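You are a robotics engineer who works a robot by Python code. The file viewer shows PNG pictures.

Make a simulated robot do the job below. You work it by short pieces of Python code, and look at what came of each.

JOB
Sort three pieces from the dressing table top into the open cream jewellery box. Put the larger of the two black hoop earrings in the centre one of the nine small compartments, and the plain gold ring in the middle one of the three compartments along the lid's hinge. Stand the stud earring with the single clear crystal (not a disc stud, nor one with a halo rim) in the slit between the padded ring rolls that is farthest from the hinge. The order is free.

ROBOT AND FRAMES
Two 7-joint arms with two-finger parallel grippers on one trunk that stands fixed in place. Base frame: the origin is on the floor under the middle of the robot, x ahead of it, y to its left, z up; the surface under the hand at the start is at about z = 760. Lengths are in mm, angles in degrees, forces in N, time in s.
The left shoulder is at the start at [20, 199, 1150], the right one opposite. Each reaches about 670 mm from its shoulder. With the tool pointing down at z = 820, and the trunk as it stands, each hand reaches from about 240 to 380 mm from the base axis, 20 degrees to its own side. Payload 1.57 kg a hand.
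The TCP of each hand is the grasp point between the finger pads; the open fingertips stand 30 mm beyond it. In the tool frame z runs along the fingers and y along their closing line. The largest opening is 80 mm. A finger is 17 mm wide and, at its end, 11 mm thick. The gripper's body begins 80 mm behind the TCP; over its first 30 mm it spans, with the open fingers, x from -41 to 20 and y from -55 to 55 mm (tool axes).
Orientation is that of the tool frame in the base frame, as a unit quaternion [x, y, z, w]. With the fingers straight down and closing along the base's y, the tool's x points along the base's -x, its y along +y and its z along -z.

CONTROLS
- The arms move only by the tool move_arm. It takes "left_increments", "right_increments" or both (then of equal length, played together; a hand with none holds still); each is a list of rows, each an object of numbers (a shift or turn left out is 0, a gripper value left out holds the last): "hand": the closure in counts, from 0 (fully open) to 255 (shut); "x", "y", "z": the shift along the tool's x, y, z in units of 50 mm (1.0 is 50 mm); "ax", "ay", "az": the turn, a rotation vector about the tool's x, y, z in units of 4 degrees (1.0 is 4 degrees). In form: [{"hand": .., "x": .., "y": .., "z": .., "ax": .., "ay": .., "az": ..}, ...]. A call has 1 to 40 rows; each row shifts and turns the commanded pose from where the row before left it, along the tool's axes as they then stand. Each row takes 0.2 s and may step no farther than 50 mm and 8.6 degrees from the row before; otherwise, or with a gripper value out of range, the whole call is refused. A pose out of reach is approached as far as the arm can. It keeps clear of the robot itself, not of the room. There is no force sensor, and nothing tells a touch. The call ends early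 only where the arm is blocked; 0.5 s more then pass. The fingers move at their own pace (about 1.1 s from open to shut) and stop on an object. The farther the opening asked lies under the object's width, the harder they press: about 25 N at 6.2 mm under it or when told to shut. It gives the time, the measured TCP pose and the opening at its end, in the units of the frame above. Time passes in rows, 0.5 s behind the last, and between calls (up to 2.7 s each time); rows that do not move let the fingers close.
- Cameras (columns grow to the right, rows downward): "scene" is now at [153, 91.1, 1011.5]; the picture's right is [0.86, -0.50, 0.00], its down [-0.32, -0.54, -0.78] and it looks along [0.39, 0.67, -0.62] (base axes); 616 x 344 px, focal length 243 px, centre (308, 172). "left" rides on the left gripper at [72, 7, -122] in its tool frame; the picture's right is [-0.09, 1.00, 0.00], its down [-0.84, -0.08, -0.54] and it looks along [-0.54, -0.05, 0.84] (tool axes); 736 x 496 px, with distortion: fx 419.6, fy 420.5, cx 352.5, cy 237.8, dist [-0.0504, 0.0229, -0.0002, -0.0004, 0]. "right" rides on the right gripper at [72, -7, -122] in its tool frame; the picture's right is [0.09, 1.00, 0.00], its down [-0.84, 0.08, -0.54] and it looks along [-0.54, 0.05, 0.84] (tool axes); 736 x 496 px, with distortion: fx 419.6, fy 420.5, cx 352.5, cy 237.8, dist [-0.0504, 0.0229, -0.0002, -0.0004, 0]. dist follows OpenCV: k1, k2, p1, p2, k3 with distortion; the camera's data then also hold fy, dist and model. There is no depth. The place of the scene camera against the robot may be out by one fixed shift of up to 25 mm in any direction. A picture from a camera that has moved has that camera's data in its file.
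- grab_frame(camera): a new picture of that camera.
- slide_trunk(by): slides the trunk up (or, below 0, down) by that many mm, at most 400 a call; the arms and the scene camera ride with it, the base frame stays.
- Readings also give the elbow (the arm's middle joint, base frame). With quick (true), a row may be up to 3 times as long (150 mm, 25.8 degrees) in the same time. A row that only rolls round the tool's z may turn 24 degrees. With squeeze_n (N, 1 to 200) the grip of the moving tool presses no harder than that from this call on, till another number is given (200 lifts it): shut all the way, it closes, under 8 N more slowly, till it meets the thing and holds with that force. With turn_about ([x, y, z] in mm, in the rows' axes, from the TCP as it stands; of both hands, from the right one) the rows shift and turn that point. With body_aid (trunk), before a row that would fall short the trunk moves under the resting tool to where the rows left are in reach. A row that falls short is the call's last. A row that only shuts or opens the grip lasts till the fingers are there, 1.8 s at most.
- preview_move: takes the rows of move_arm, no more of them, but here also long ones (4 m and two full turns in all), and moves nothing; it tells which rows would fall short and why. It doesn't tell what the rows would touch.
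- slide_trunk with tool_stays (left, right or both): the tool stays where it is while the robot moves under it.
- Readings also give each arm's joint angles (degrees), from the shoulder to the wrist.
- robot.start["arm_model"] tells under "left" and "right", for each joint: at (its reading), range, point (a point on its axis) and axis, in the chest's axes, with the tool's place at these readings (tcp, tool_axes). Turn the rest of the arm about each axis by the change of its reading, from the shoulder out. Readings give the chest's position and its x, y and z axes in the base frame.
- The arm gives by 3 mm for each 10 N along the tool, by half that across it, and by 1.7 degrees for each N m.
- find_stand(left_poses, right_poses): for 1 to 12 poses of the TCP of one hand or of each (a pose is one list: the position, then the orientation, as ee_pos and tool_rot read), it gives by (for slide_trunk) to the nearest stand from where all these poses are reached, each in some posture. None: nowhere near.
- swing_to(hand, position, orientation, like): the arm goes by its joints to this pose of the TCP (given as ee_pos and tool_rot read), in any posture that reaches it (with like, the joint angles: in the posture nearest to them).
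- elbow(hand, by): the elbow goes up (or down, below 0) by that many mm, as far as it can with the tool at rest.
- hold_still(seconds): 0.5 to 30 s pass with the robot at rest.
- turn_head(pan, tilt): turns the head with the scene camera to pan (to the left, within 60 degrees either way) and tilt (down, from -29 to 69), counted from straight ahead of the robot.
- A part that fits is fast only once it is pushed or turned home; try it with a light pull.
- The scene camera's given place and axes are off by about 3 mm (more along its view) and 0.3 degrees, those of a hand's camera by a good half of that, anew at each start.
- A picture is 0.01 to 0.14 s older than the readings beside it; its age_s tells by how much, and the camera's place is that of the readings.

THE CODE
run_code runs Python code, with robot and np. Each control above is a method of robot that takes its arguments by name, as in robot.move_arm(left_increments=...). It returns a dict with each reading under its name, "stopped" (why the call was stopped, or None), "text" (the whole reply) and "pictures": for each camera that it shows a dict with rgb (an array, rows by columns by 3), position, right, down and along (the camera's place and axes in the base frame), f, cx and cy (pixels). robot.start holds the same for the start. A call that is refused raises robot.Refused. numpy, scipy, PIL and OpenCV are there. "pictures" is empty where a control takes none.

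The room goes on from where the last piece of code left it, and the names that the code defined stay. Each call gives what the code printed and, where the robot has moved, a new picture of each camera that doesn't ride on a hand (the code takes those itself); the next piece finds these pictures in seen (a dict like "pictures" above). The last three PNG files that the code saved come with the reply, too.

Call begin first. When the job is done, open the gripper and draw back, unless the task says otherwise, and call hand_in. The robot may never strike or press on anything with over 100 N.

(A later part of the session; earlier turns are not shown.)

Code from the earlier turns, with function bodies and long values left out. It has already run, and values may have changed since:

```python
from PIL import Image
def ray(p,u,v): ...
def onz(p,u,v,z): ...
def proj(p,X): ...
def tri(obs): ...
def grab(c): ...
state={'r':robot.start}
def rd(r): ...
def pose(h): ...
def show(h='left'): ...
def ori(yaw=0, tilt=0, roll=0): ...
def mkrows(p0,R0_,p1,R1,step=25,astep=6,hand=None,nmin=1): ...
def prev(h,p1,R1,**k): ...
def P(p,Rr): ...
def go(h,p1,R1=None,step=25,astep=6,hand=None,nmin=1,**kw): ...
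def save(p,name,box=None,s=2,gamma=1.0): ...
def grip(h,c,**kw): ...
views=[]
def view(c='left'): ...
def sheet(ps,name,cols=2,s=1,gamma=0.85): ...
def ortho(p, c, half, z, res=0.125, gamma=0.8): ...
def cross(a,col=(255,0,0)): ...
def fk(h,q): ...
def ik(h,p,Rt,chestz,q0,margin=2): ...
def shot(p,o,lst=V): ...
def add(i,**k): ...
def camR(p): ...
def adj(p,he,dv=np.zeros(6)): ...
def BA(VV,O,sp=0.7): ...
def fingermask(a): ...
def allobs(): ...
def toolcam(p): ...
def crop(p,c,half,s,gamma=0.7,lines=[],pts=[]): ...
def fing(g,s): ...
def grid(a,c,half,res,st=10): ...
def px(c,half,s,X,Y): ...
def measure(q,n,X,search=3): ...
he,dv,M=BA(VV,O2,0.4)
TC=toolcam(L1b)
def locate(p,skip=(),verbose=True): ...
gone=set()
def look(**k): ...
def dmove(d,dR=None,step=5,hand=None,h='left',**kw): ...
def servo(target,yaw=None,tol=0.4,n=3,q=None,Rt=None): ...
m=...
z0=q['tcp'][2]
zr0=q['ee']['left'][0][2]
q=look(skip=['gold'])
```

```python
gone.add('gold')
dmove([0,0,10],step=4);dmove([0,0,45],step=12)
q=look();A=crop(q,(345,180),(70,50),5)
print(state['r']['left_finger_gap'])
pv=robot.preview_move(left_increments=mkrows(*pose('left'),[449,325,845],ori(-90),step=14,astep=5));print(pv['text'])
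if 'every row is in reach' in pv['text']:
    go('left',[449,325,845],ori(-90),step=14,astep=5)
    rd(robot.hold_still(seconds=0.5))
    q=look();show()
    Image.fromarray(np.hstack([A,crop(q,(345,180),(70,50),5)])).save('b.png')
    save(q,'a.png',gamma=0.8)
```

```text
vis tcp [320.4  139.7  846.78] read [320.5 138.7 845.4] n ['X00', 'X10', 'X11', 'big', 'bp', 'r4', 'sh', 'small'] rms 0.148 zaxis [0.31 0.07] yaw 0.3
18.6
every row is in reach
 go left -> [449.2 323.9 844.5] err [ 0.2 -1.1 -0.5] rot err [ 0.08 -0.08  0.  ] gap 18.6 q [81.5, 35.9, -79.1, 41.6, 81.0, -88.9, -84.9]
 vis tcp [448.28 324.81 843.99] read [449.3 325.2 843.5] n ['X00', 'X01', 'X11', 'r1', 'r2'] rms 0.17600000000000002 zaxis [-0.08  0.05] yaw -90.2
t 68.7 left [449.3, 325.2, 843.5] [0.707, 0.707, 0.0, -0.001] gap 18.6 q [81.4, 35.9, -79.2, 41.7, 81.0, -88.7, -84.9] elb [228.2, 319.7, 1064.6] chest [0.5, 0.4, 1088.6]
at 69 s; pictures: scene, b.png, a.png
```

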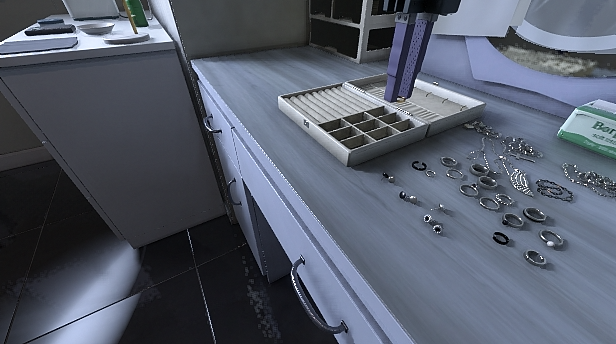

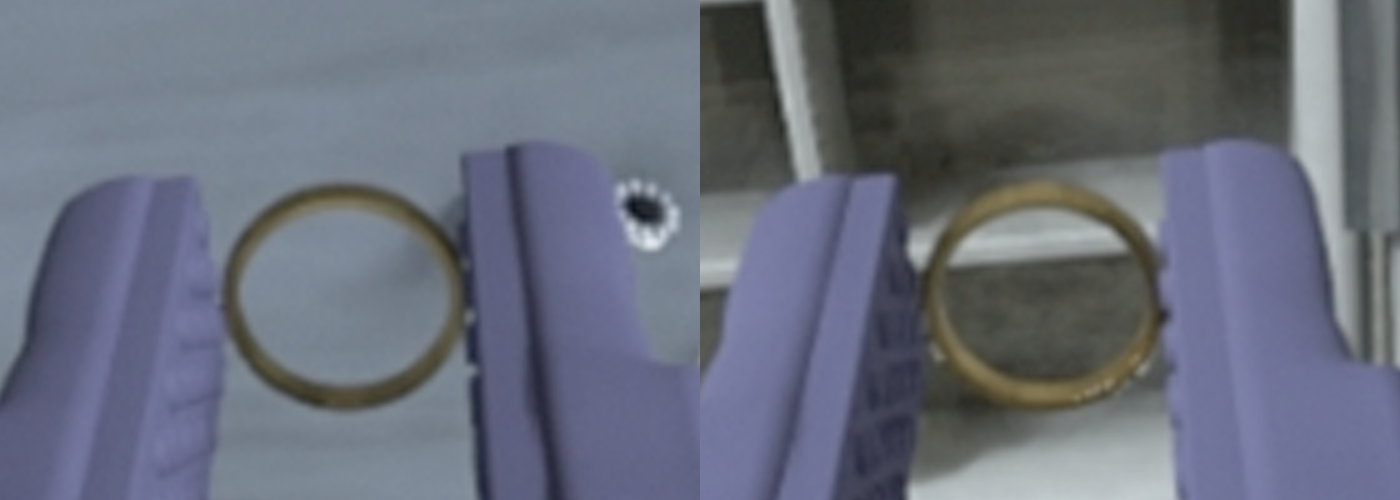

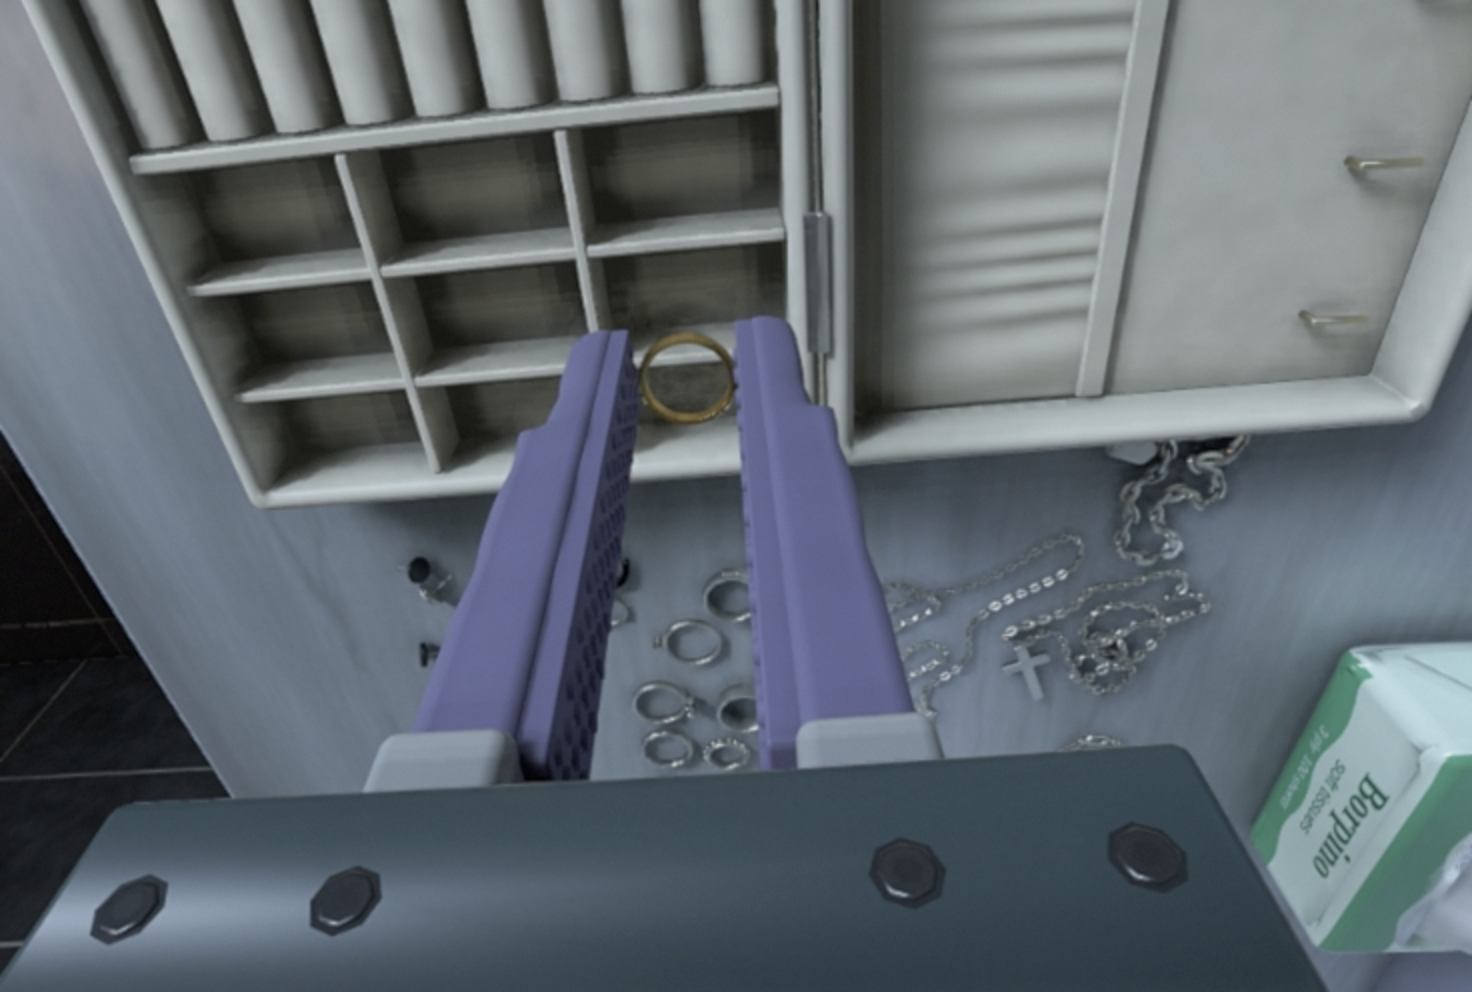

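```python
def onx(p,u,v,x):
    o,d=ray(p,u,v);return o+d*(x-o[0])/d[0]
q2=views[-2]
for nm,(X,Y) in dict(Lo1=(75,195),Lo2=(45,250),Lo3=(28,330),Lstep=(5,372),Ro1=(600,160),Ro2=(625,230),Ro3=(640,330),Rstep=(690,366),Lin=(192,178),Rin=(463,155),Lg=(152,180),Rg=(512,148)).items():
    u,v=345-70+(X+.5)/5-.5,180-50+(Y+.5)/5-.5
    print(nm,onx(TC,u,v,7.5),onx(TC,u,v,5),onx(TC,u,v,-7))
c=(440,325)
Image.fromarray(np.hstack([grid(ortho(q,c,(50,45),z,0.125),c,(50,45),0.125,5) for z in (783.5,787.5)])).save('a.png')
```

```text
Lo1 [  7.5  -19.27  27.52] [  5.   -20.46  33.51] [ -7.   -26.21  62.27]
Lo2 [  7.5  -20.24  17.81] [  5.   -21.48  23.41] [ -7.   -27.41  50.3 ]
Lo3 [  7.5  -19.62   4.98] [  5.   -20.83  10.07] [ -7.   -26.64  34.49]
Lstep [  7.5  -20.28  -0.88] [  5.   -21.52   3.98] [ -7.   -27.46  27.26]
Ro1 [ 7.5  20.8  25.48] [ 5.   21.21 31.39] [-7.   23.18 59.75]
Ro2 [ 7.5  21.45 12.79] [ 5.   21.89 18.19] [-7.   23.99 44.11]
Ro3 [ 7.5  20.96 -2.36] [ 5.   21.37  2.44] [-7.   23.37 25.44]
Rstep [ 7.5  23.5  -7.64] [ 5.   24.01 -3.06] [-7.   26.51 18.92]
Lin [  7.5  -10.31  28.82] [  5.   -11.15  34.86] [ -7.   -15.17  63.87]
Rin [ 7.5  10.6  28.69] [ 5.   10.6  34.73] [-7.   10.61 63.72]
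Lg [  7.5  -13.45  29.12] [  5.   -14.41  35.18] [ -7.   -19.04  64.25]
Rg [ 7.5  14.38 29.24] [ 5.   14.53 35.3 ] [-7.   15.27 64.39]
at 69 s; pictures: a.png
```

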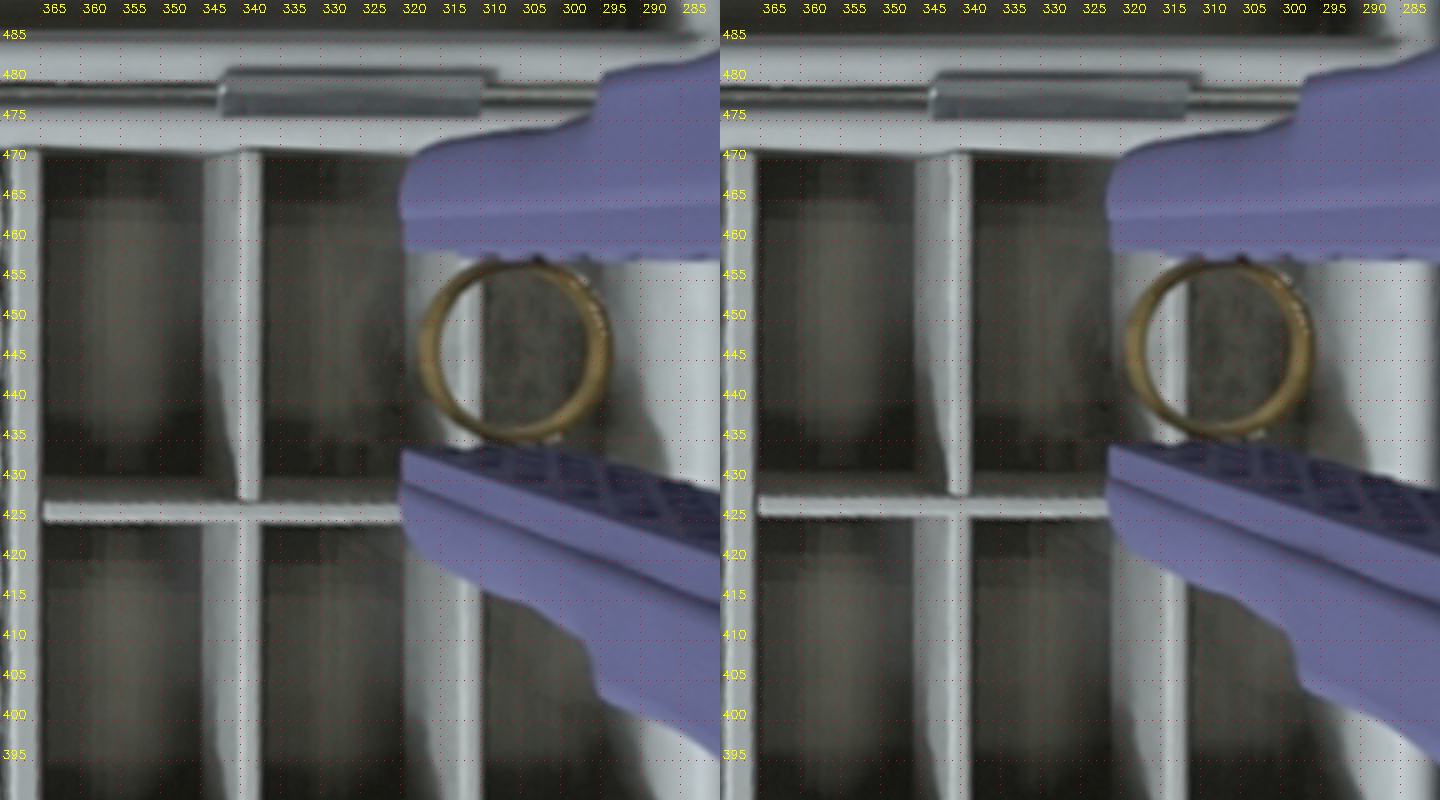

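```python
q=servo([448.9,325.9,824],yaw=-90,q=q,n=3)
save(q,'a.png',(220,80,480,260),5,gamma=0.8)
```

```text
vis tcp [449.   326.48 825.28] read [449.9 325.4 825.9] n ['X00', 'X01', 'X11', 'r1'] rms 0.32400000000000007 zaxis [-0.08  0.05] yaw -90.1
 vis tcp [450.12 325.81 824.64] read [451.5 325.  823.7] n ['X00', 'X01', 'X11', 'r1'] rms 0.256 zaxis [-0.08  0.18] yaw -90.2
 vis tcp [448.7  325.71 823.51] read [448.3 324.  822.7] n ['X00', 'X01', 'X11', 'r1'] rms 0.272 zaxis [-0.05  0.13] yaw -90.1
at 71 s; pictures: scene, a.png
```

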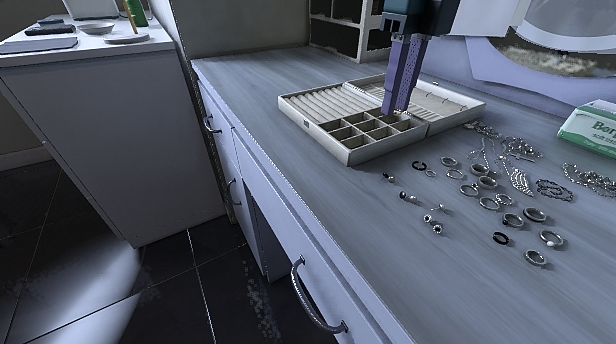

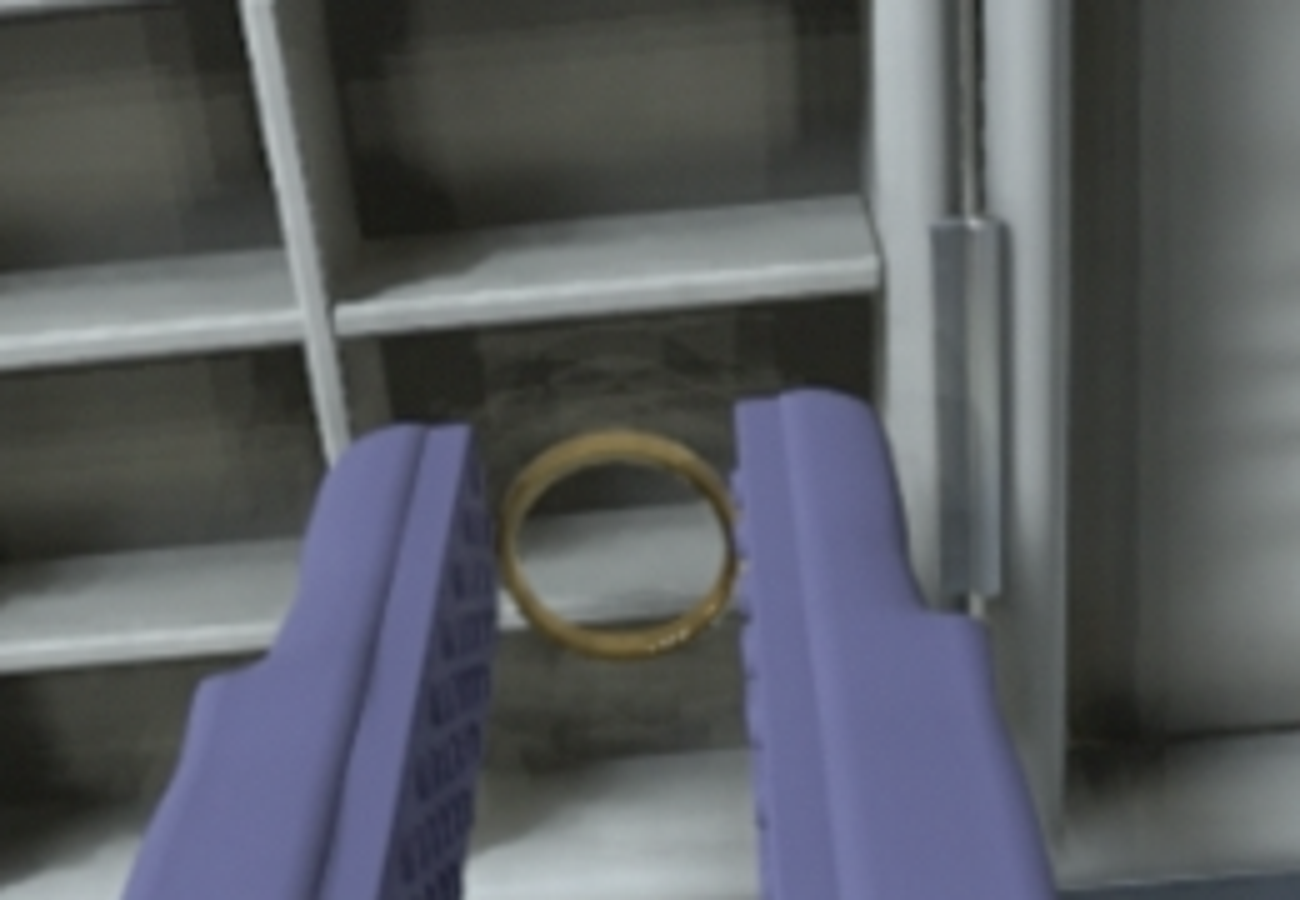

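```python
def descend(q,xy,zend,st=2,gain=0.4,maxlag=1.5,dead=0.35):
    zc=q['tcp'][2]
    while zc>zend+0.05:
        s=min(st,zc-zend);e=np.array(xy)-q['tcp'][:2];e=np.where(np.abs(e)>dead,e*gain,0)
        dmove([e[0],e[1],-s]);zc-=s
        q=look(verbose=False);lag=q['tcp'][2]-zc
        print(' ',q['tcp'],'read',q['ee']['left'][0],'lag %.2f'%lag,'gap',q['gap']['left'])
        if lag>maxlag: print('LAG');break
    return q
q=descend(q,(448.9,325.9),809)
save(q,'a.png',(220,80,480,260),5,gamma=0.8)
```

```text
[448.61 325.62 821.52] read [448.7 326.1 820.8] lag 0.01 gap 18.6
  [448.58 325.54 819.83] read [449.3 324.4 819.8] lag 0.33 gap 18.6
  [448.75 325.79 818.59] read [449.1 325.1 817.1] lag 1.08 gap 18.6
  [448.66 325.48 815.94] read [449.6 325.7 814.9] lag 0.44 gap 18.6
  [448.59 325.33 813.68] read [448.  324.3 813.5] lag 0.17 gap 18.6
  [449.05 325.83 813.14] read [448.6 324.6 811.6] lag 1.63 gap 18.6
LAG
at 74 s; pictures: scene, a.png
```

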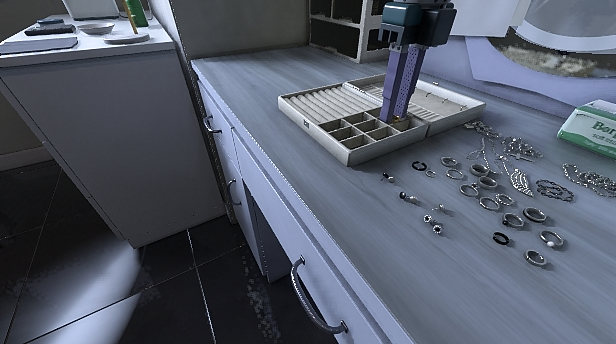

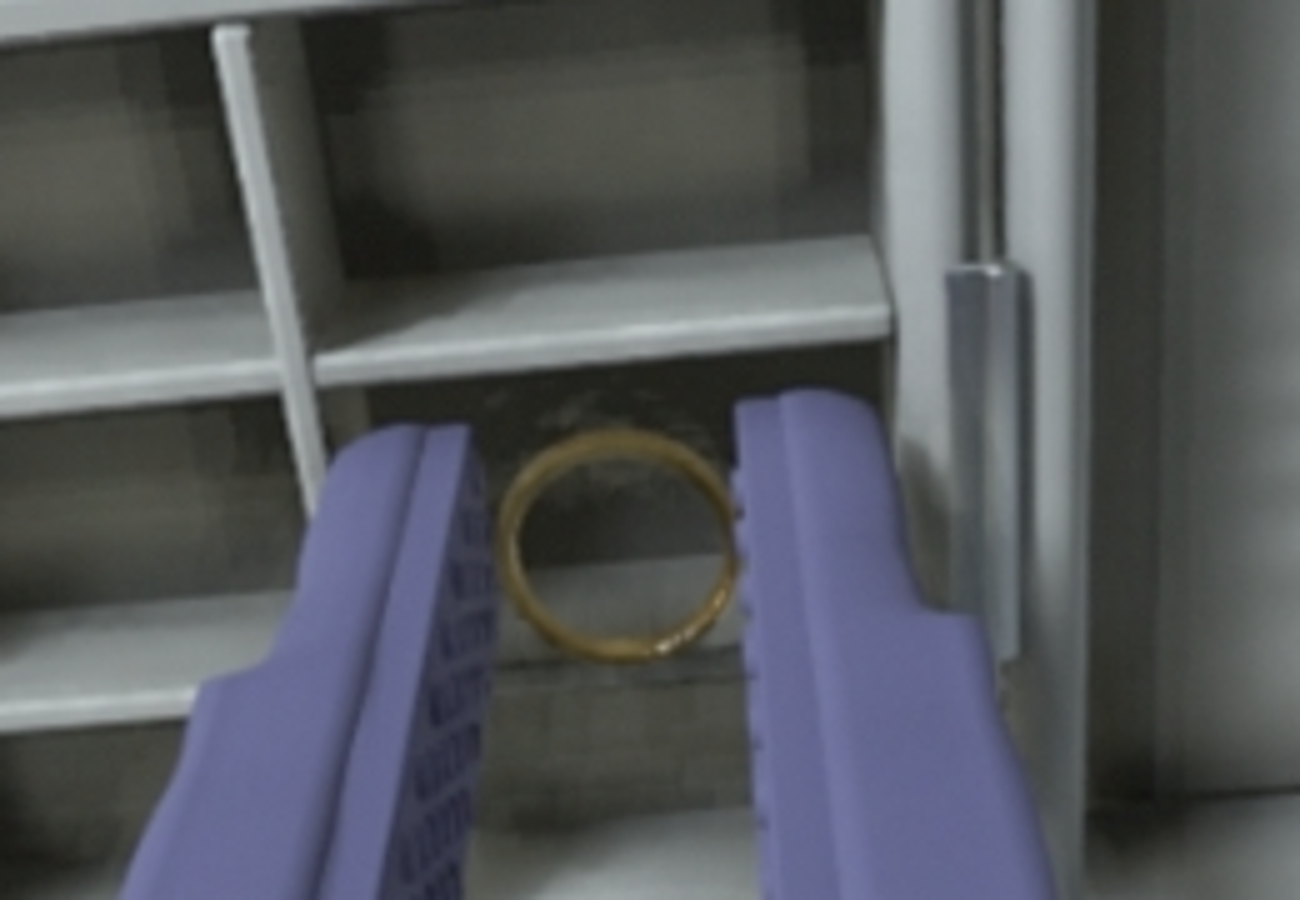

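```python
rd(robot.hold_still(seconds=1));q=look();show()
c=(449,325)
def fingerlines(q,g):
    out=[]
    for s in(-1,1):
        y0=s*(g/2+1)+0.3;y1=s*(g/2+11.7)+0.3
        out.append(q['tcp']+q['Rt'].apply([[7.6,y0,30],[7.6,y1,30],[-9.2,y1,30],[-9.2,y0,30],[7.6,y0,30]]))
    return out
a=grid(ortho(q,c,(35,30),783.5,0.08),c,(35,30),0.08,5)
Image.fromarray(a).save('a.png')
```

```text
vis tcp [449.06 325.83 812.92] read [448.6 324.6 811.4] n ['X00', 'X01', 'X11'] rms 0.17200000000000001 zaxis [-0.05  0.15] yaw -90.1
t 74.7 left [448.6, 324.6, 811.4] [0.707, 0.707, 0.0, -0.001] gap 18.5 q [77.5, 33.7, -78.8, 37.1, 80.3, -84.4, -87.1] elb [228.6, 309.0, 1048.5] chest [0.6, 0.5, 1088.6]
at 75 s; pictures: scene, a.png
```

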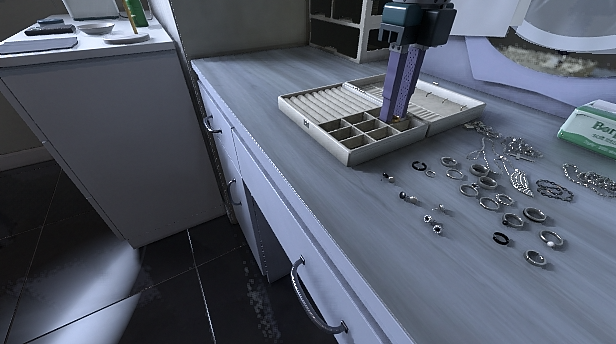

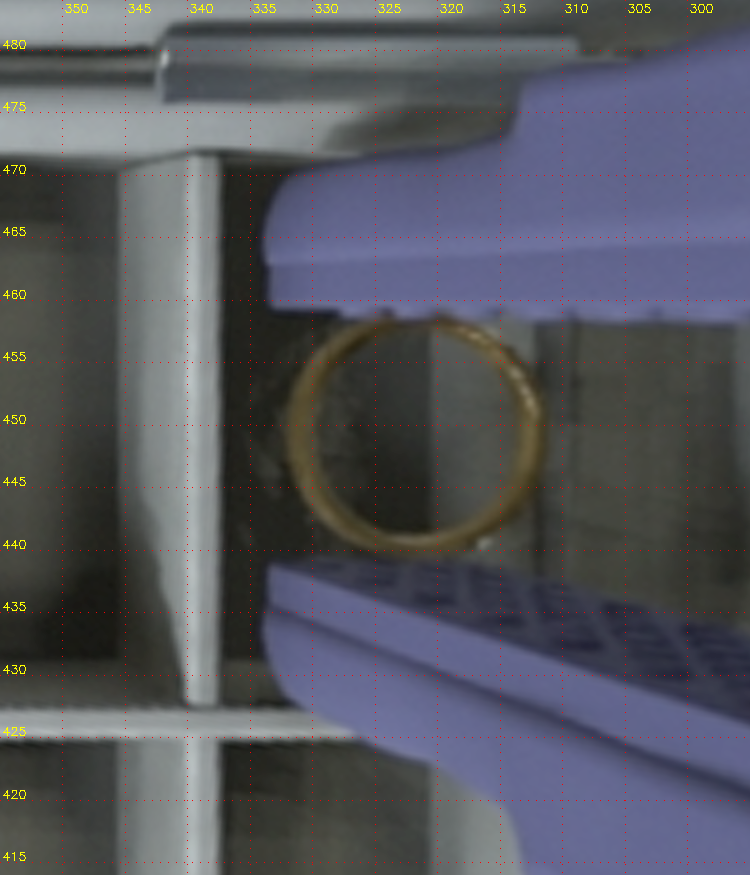

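```python
dmove([0,0,3]);dmove([0,2.2,0]);q=look()
q=descend(q,(449.0,327.9),808,maxlag=1.8)
Image.fromarray(grid(ortho(q,c,(35,30),783.5,0.08),c,(35,30),0.08,5)).save('b.png')
save(q,'a.png',(220,80,480,260),5,gamma=0.8)
```

```text
vis tcp [448.59 328.28 814.23] read [449.1 328.4 813.8] n ['X00', 'X01', 'X11'] rms 0.252 zaxis [-0.13  0.12] yaw -90.0
  [449.12 328.09 813.85] read [449.5 327.9 812.6] lag 1.62 gap 18.5
  [449.43 328.73 811.21] read [449.9 328.  810.1] lag 0.98 gap 18.5
  [449.04 328.49 808.58] read [450.  328.6 808.3] lag 0.35 gap 18.5
  [449.18 328.4  808.72] read [450.2 328.4 808.5] lag 0.72 gap 18.5
at 78 s; pictures: scene, b.png, a.png
```

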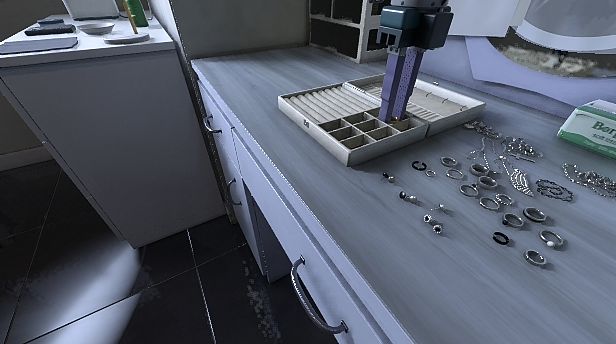

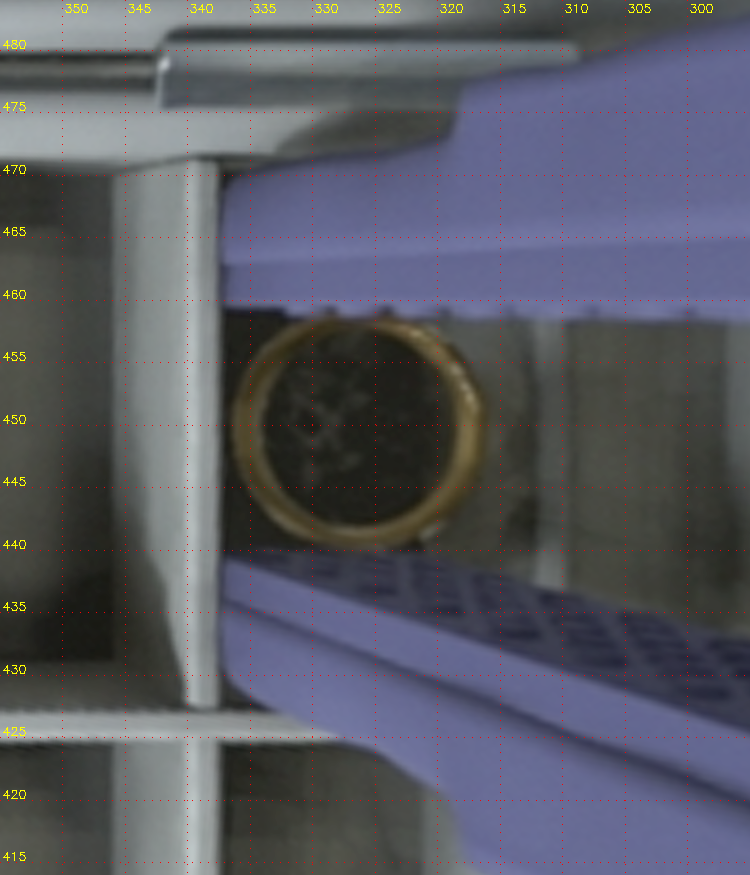

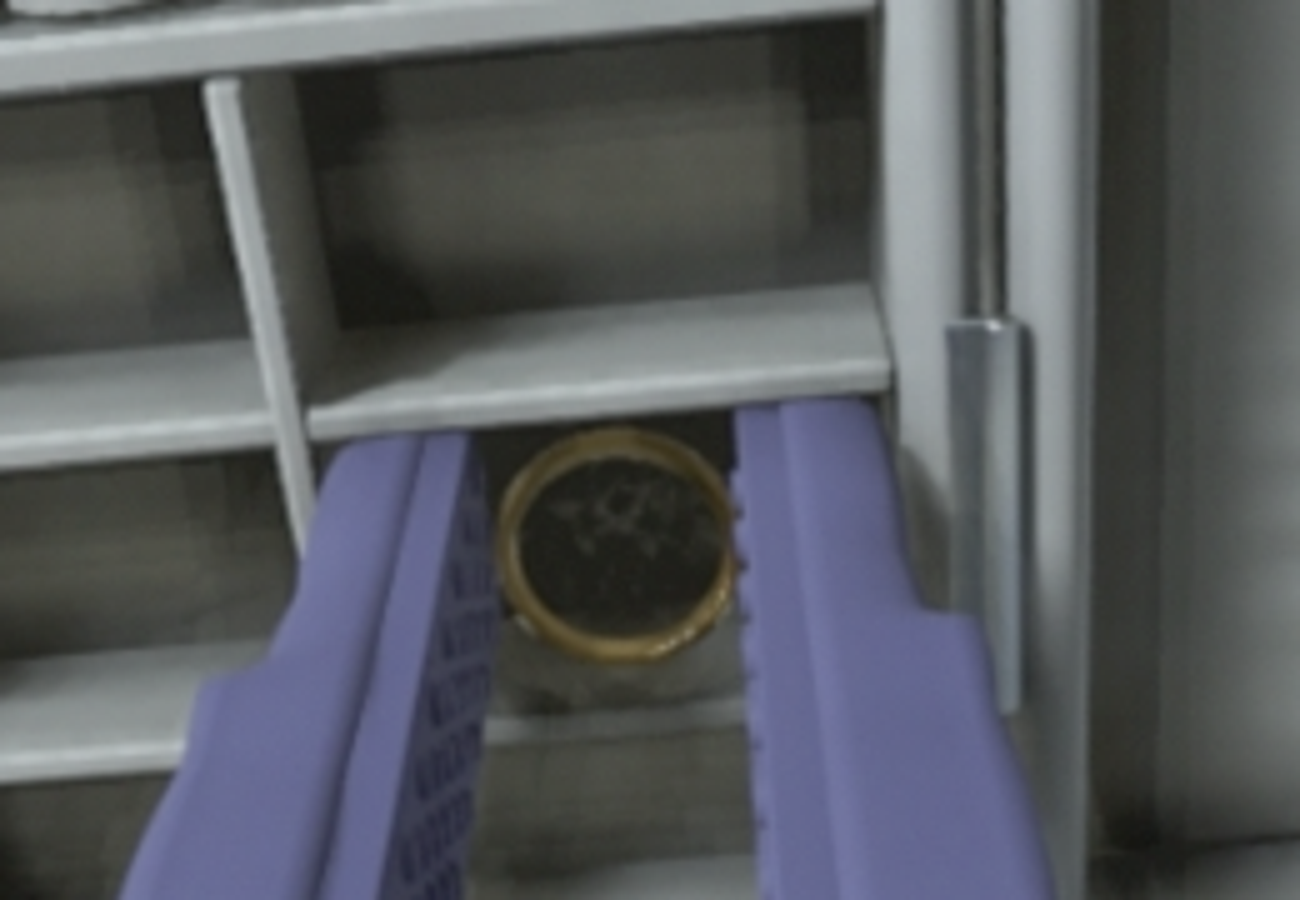

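```python
q=descend(q,(449.0,327.7),801.5,maxlag=1.9)
save(q,'a.png',(220,80,480,260),5,gamma=0.8)
```

```text
[448.81 327.14 806.41] read [450.1 325.3 806.6] lag -0.31 gap 18.5
  [449.29 328.59 806.05] read [449.3 328.  804.3] lag 1.33 gap 18.5
  [449.05 327.76 803.2 ] read [448.3 327.9 803. ] lag 0.48 gap 18.5
  [449.52 327.85 801.81] read [449.6 327.  802.1] lag 0.31 gap 18.5
at 80 s; pictures: scene, a.png
```

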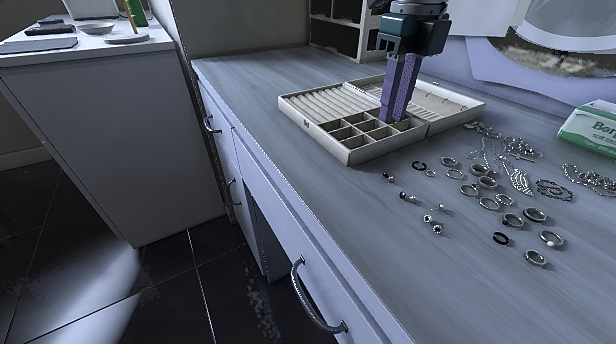

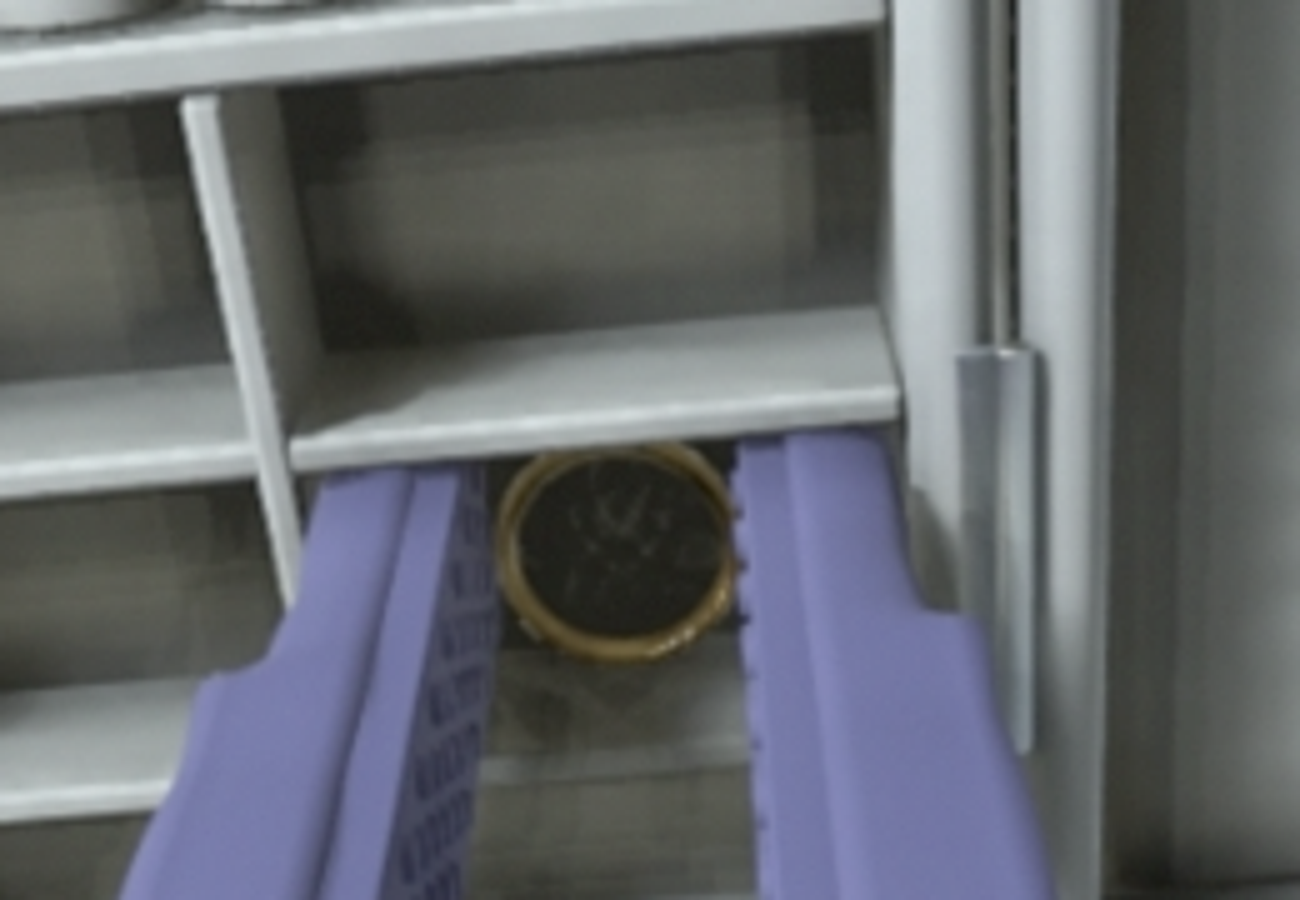

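```python
dmove([-0.2,0,-1.5]);q=look();A=crop(q,(350,180),(80,60),4.5)
grip('left',189);rd(robot.hold_still(seconds=0.6));q=look();print(q['gap'])
Image.fromarray(np.hstack([A,crop(q,(350,180),(80,60),4.5)])).save('a.png')
```

```text
vis tcp [449.29 327.42 800.16] read [449.7 327.5 798.6] n ['X00', 'X01', 'X11'] rms 0.23199999999999998 zaxis [-0.13  0.14] yaw -90.2
 grip 189 gap 11.2 [450.4, 325.8, 799.4]
 vis tcp [449.3  327.51 799.21] read [450.4 325.8 799.4] n ['X00', 'X01', 'X11'] rms 0.404 zaxis [0.02 0.12] yaw -90.0
{'left': 20.9, 'right': 80.0}
at 82 s; pictures: scene, a.png
```

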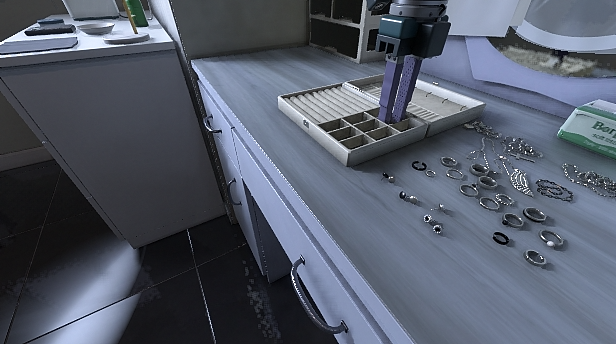

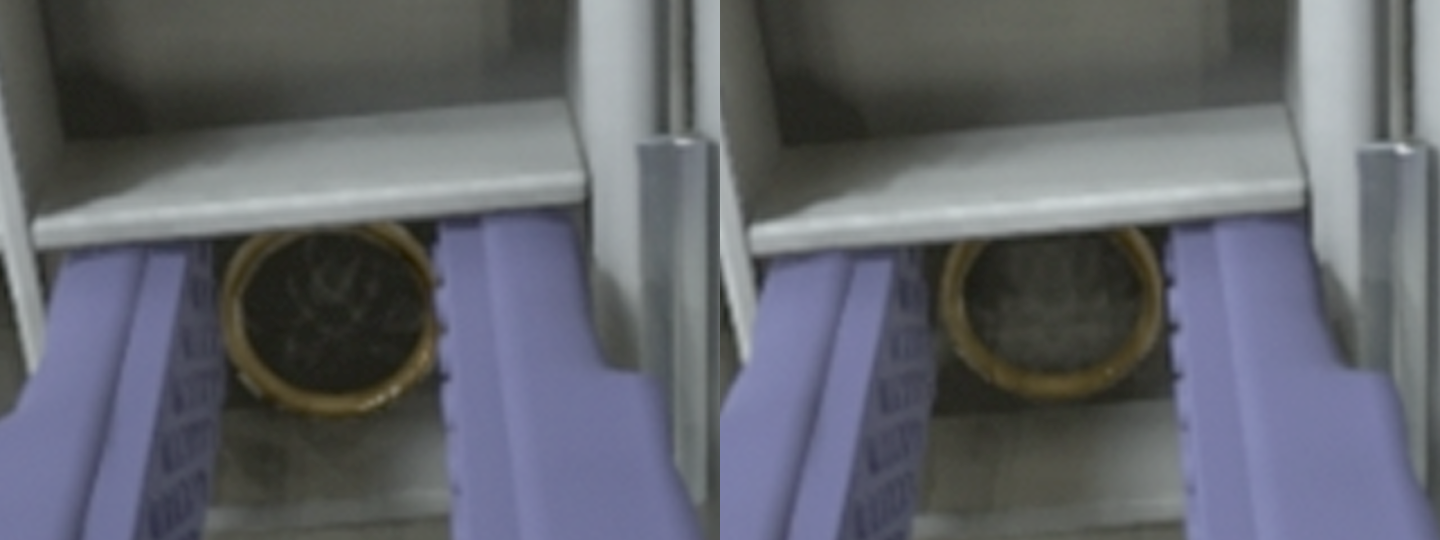

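```python
dmove([0,0,4],step=1.5);q=look()
dmove([0,0,6],step=2);q=look()
ok=abs(q['tcp'][2]-q['ee']['left'][0][2])<2.5
if ok:
    dmove([0,0,12],step=3);q=look()
    dmove([0,-10,30],step=10);q=look()
save(q,'a.png',gamma=0.8)
```

```text
vis tcp [449.33 327.   803.71] read [450.1 328.1 802.9] n ['X00', 'X01', 'X11'] rms 0.24 zaxis [-0.02  0.18] yaw -90.1
 vis tcp [449.9  327.52 809.81] read [449.2 327.7 809.1] n ['X00', 'X01', 'X11'] rms 0.16000000000000003 zaxis [-0.08  0.16] yaw -90.2
 vis tcp [449.7  327.56 821.94] read [450.1 327.3 819.7] n ['X00', 'X01', 'X11', 'r1'] rms 0.772 zaxis [-0.02  0.14] yaw -90.0
 vis tcp [448.82 316.8  851.18] read [449.9 317.1 850.5] n ['X00', 'X01', 'X11', 'r1', 'r2', 'r3'] rms 0.36400000000000005 zaxis [-0.04  0.17] yaw -90.3
at 87 s; pictures: scene, a.png
```

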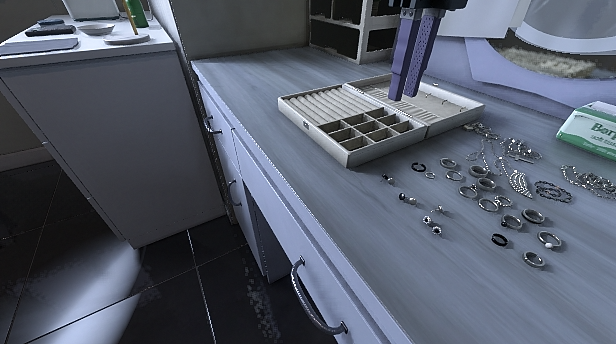

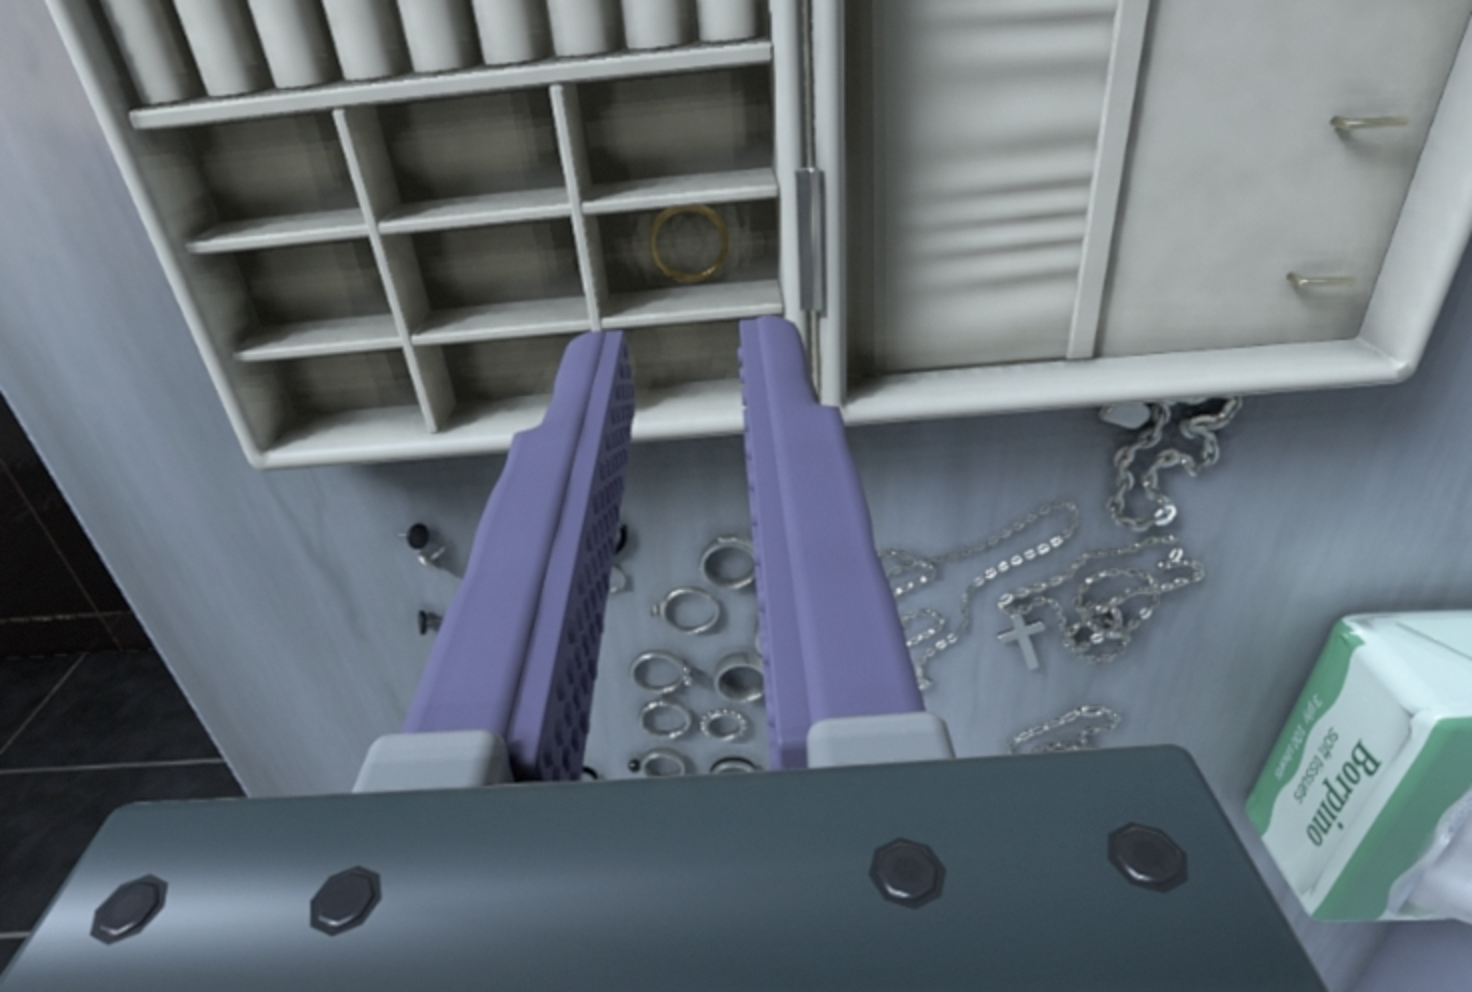

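```python
go('left',[411.4,234.9,845],ori(-100),step=15,hand=178)
q=look()
print(measure(q,'big',M['big']))
q=servo([411.4,234.9,812],yaw=-100,q=q,n=2)
rd(robot.hold_still(seconds=1));q=look()
print(measure(q,'big',M['big']))
save(q,'a.png',gamma=0.8)
```

```text
go left -> [410.2 234.3 846.3] err [-1.2 -0.6  1.3] rot err [ 0.06 -0.25 -0.18] gap 24.9 q [78.6, 41.4, -79.5, 76.3, 81.3, -90.8, -65.9]
 vis tcp [409.48 235.25 846.2 ] read [410.2 234.3 846.3] n ['big', 'r4', 'sh', 'small'] rms 0.188 zaxis [-0.14 -0.25] yaw -99.9
(array([347.9 , 134.05]), np.float32(0.877005), array([411.29, 234.69, 763.39]))
 vis tcp [411.08 235.55 811.9 ] read [411.5 236.1 810.8] n ['big', 'r4', 'sh', 'small'] rms 0.30400000000000005 zaxis [-0.23 -0.25] yaw -100.1
 vis tcp [411.33 234.15 811.97] read [412.6 233.4 811.5] n ['big', 'r4', 'sh', 'small'] rms 0.34 zaxis [-0.14 -0.25] yaw -100.0
 vis tcp [411.4  234.14 812.03] read [412.6 233.4 811.6] n ['big', 'r4', 'sh', 'small'] rms 0.336 zaxis [-0.14 -0.26] yaw -100.0
(array([342.39, 159.39]), np.float32(0.86249644), array([411.39, 234.69, 763.39]))
at 92 s; pictures: scene, a.png
```

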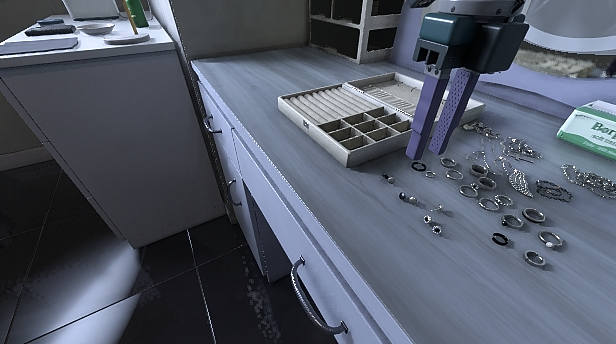

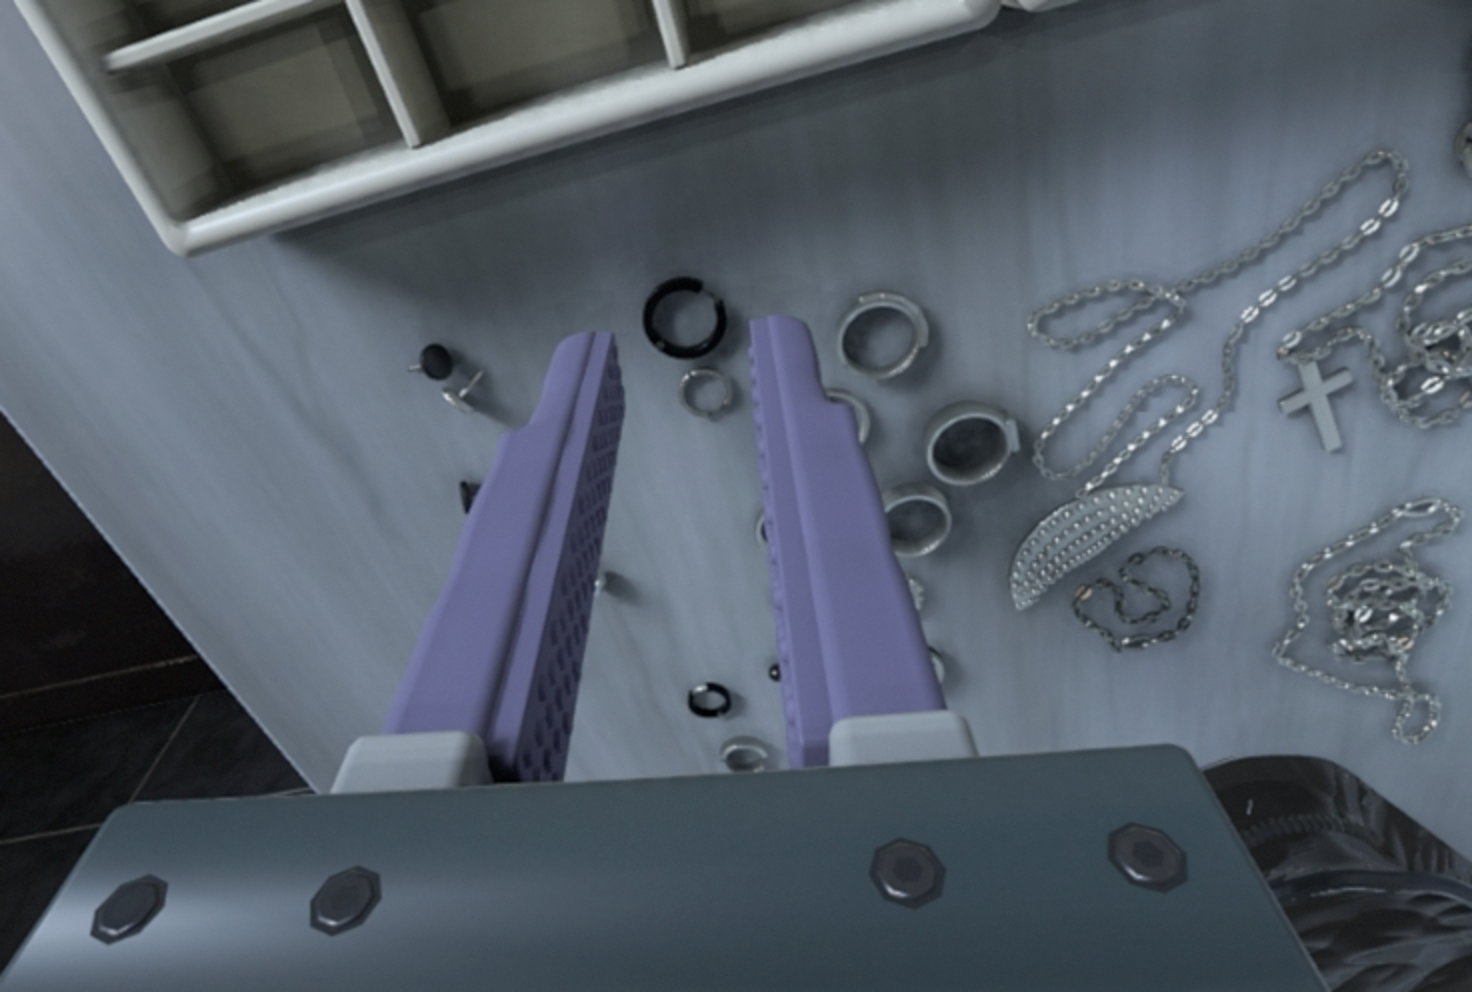

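```python
dmove([0,1,-14],step=4);q=look()
q=descend(q,(411.4,235.4),791.6,st=2.5,gain=0.6)
rd(robot.hold_still(seconds=0.5));q=look()
save(q,'a.png',(260,120,440,240),6,gamma=0.8)
```

```text
vis tcp [411.66 234.9  798.6 ] read [412.2 234.5 797.9] n ['big', 'bp', 'r4', 'sh'] rms 1.1119999999999999 zaxis [-0.23 -0.12] yaw -100.0
  [411.62 234.73 795.91] read [413.5 234.7 796.2] lag -0.19 gap 24.9
  [411.66 234.93 792.28] read [412.7 234.9 793. ] lag -1.32 gap 24.9
  [412.18 235.97 790.32] read [412.6 235.2 789.7] lag -1.28 gap 24.9
 vis tcp [412.12 235.97 790.22] read [412.5 235.1 789.7] n ['big', 'sh'] rms 0.30000000000000004 zaxis [-0.25 -0.28] yaw -100.0
at 96 s; pictures: scene, a.png
```

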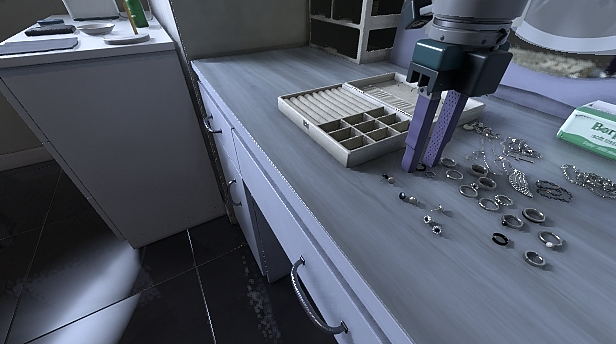

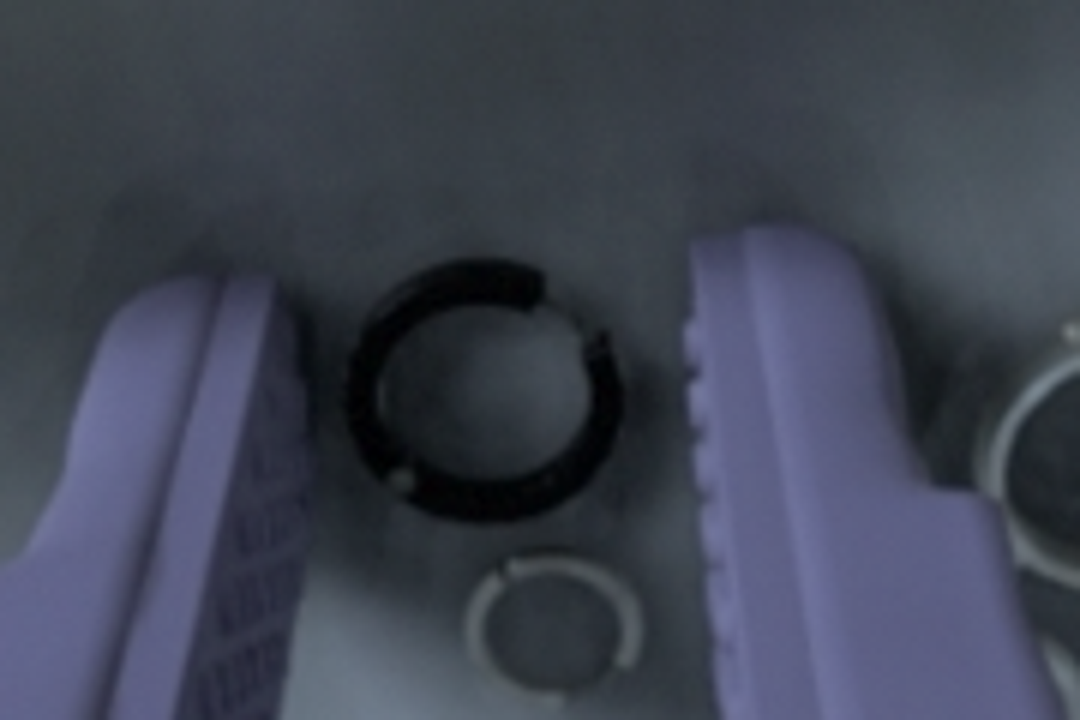

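```python
dmove([-0.7,-0.8,1.2]);q=look();A=crop(q,(345,185),(70,55),5)
grip('left',255,squeeze_n=6)
rd(robot.hold_still(seconds=1));print(state['r']['left_finger_gap'])
gone.add('big');q=look()
Image.fromarray(np.hstack([A,crop(q,(345,185),(70,55),5)])).save('a.png')
```

```text
vis tcp [411.75 235.07 791.57] read [412.3 234.1 791.7] n ['big', 'bp', 'r4', 'sh'] rms 0.968 zaxis [-0.16 -0.19] yaw -99.9
 grip 255 gap 17.9 [412.3, 234.1, 791.7]
17.9
 vis tcp [411.64 235.28 792.99] read [412.3 234.1 791.7] n ['r4'] rms 0.064 zaxis [-0.23 -0.27] yaw -100.3
at 98 s; pictures: scene, a.png
```

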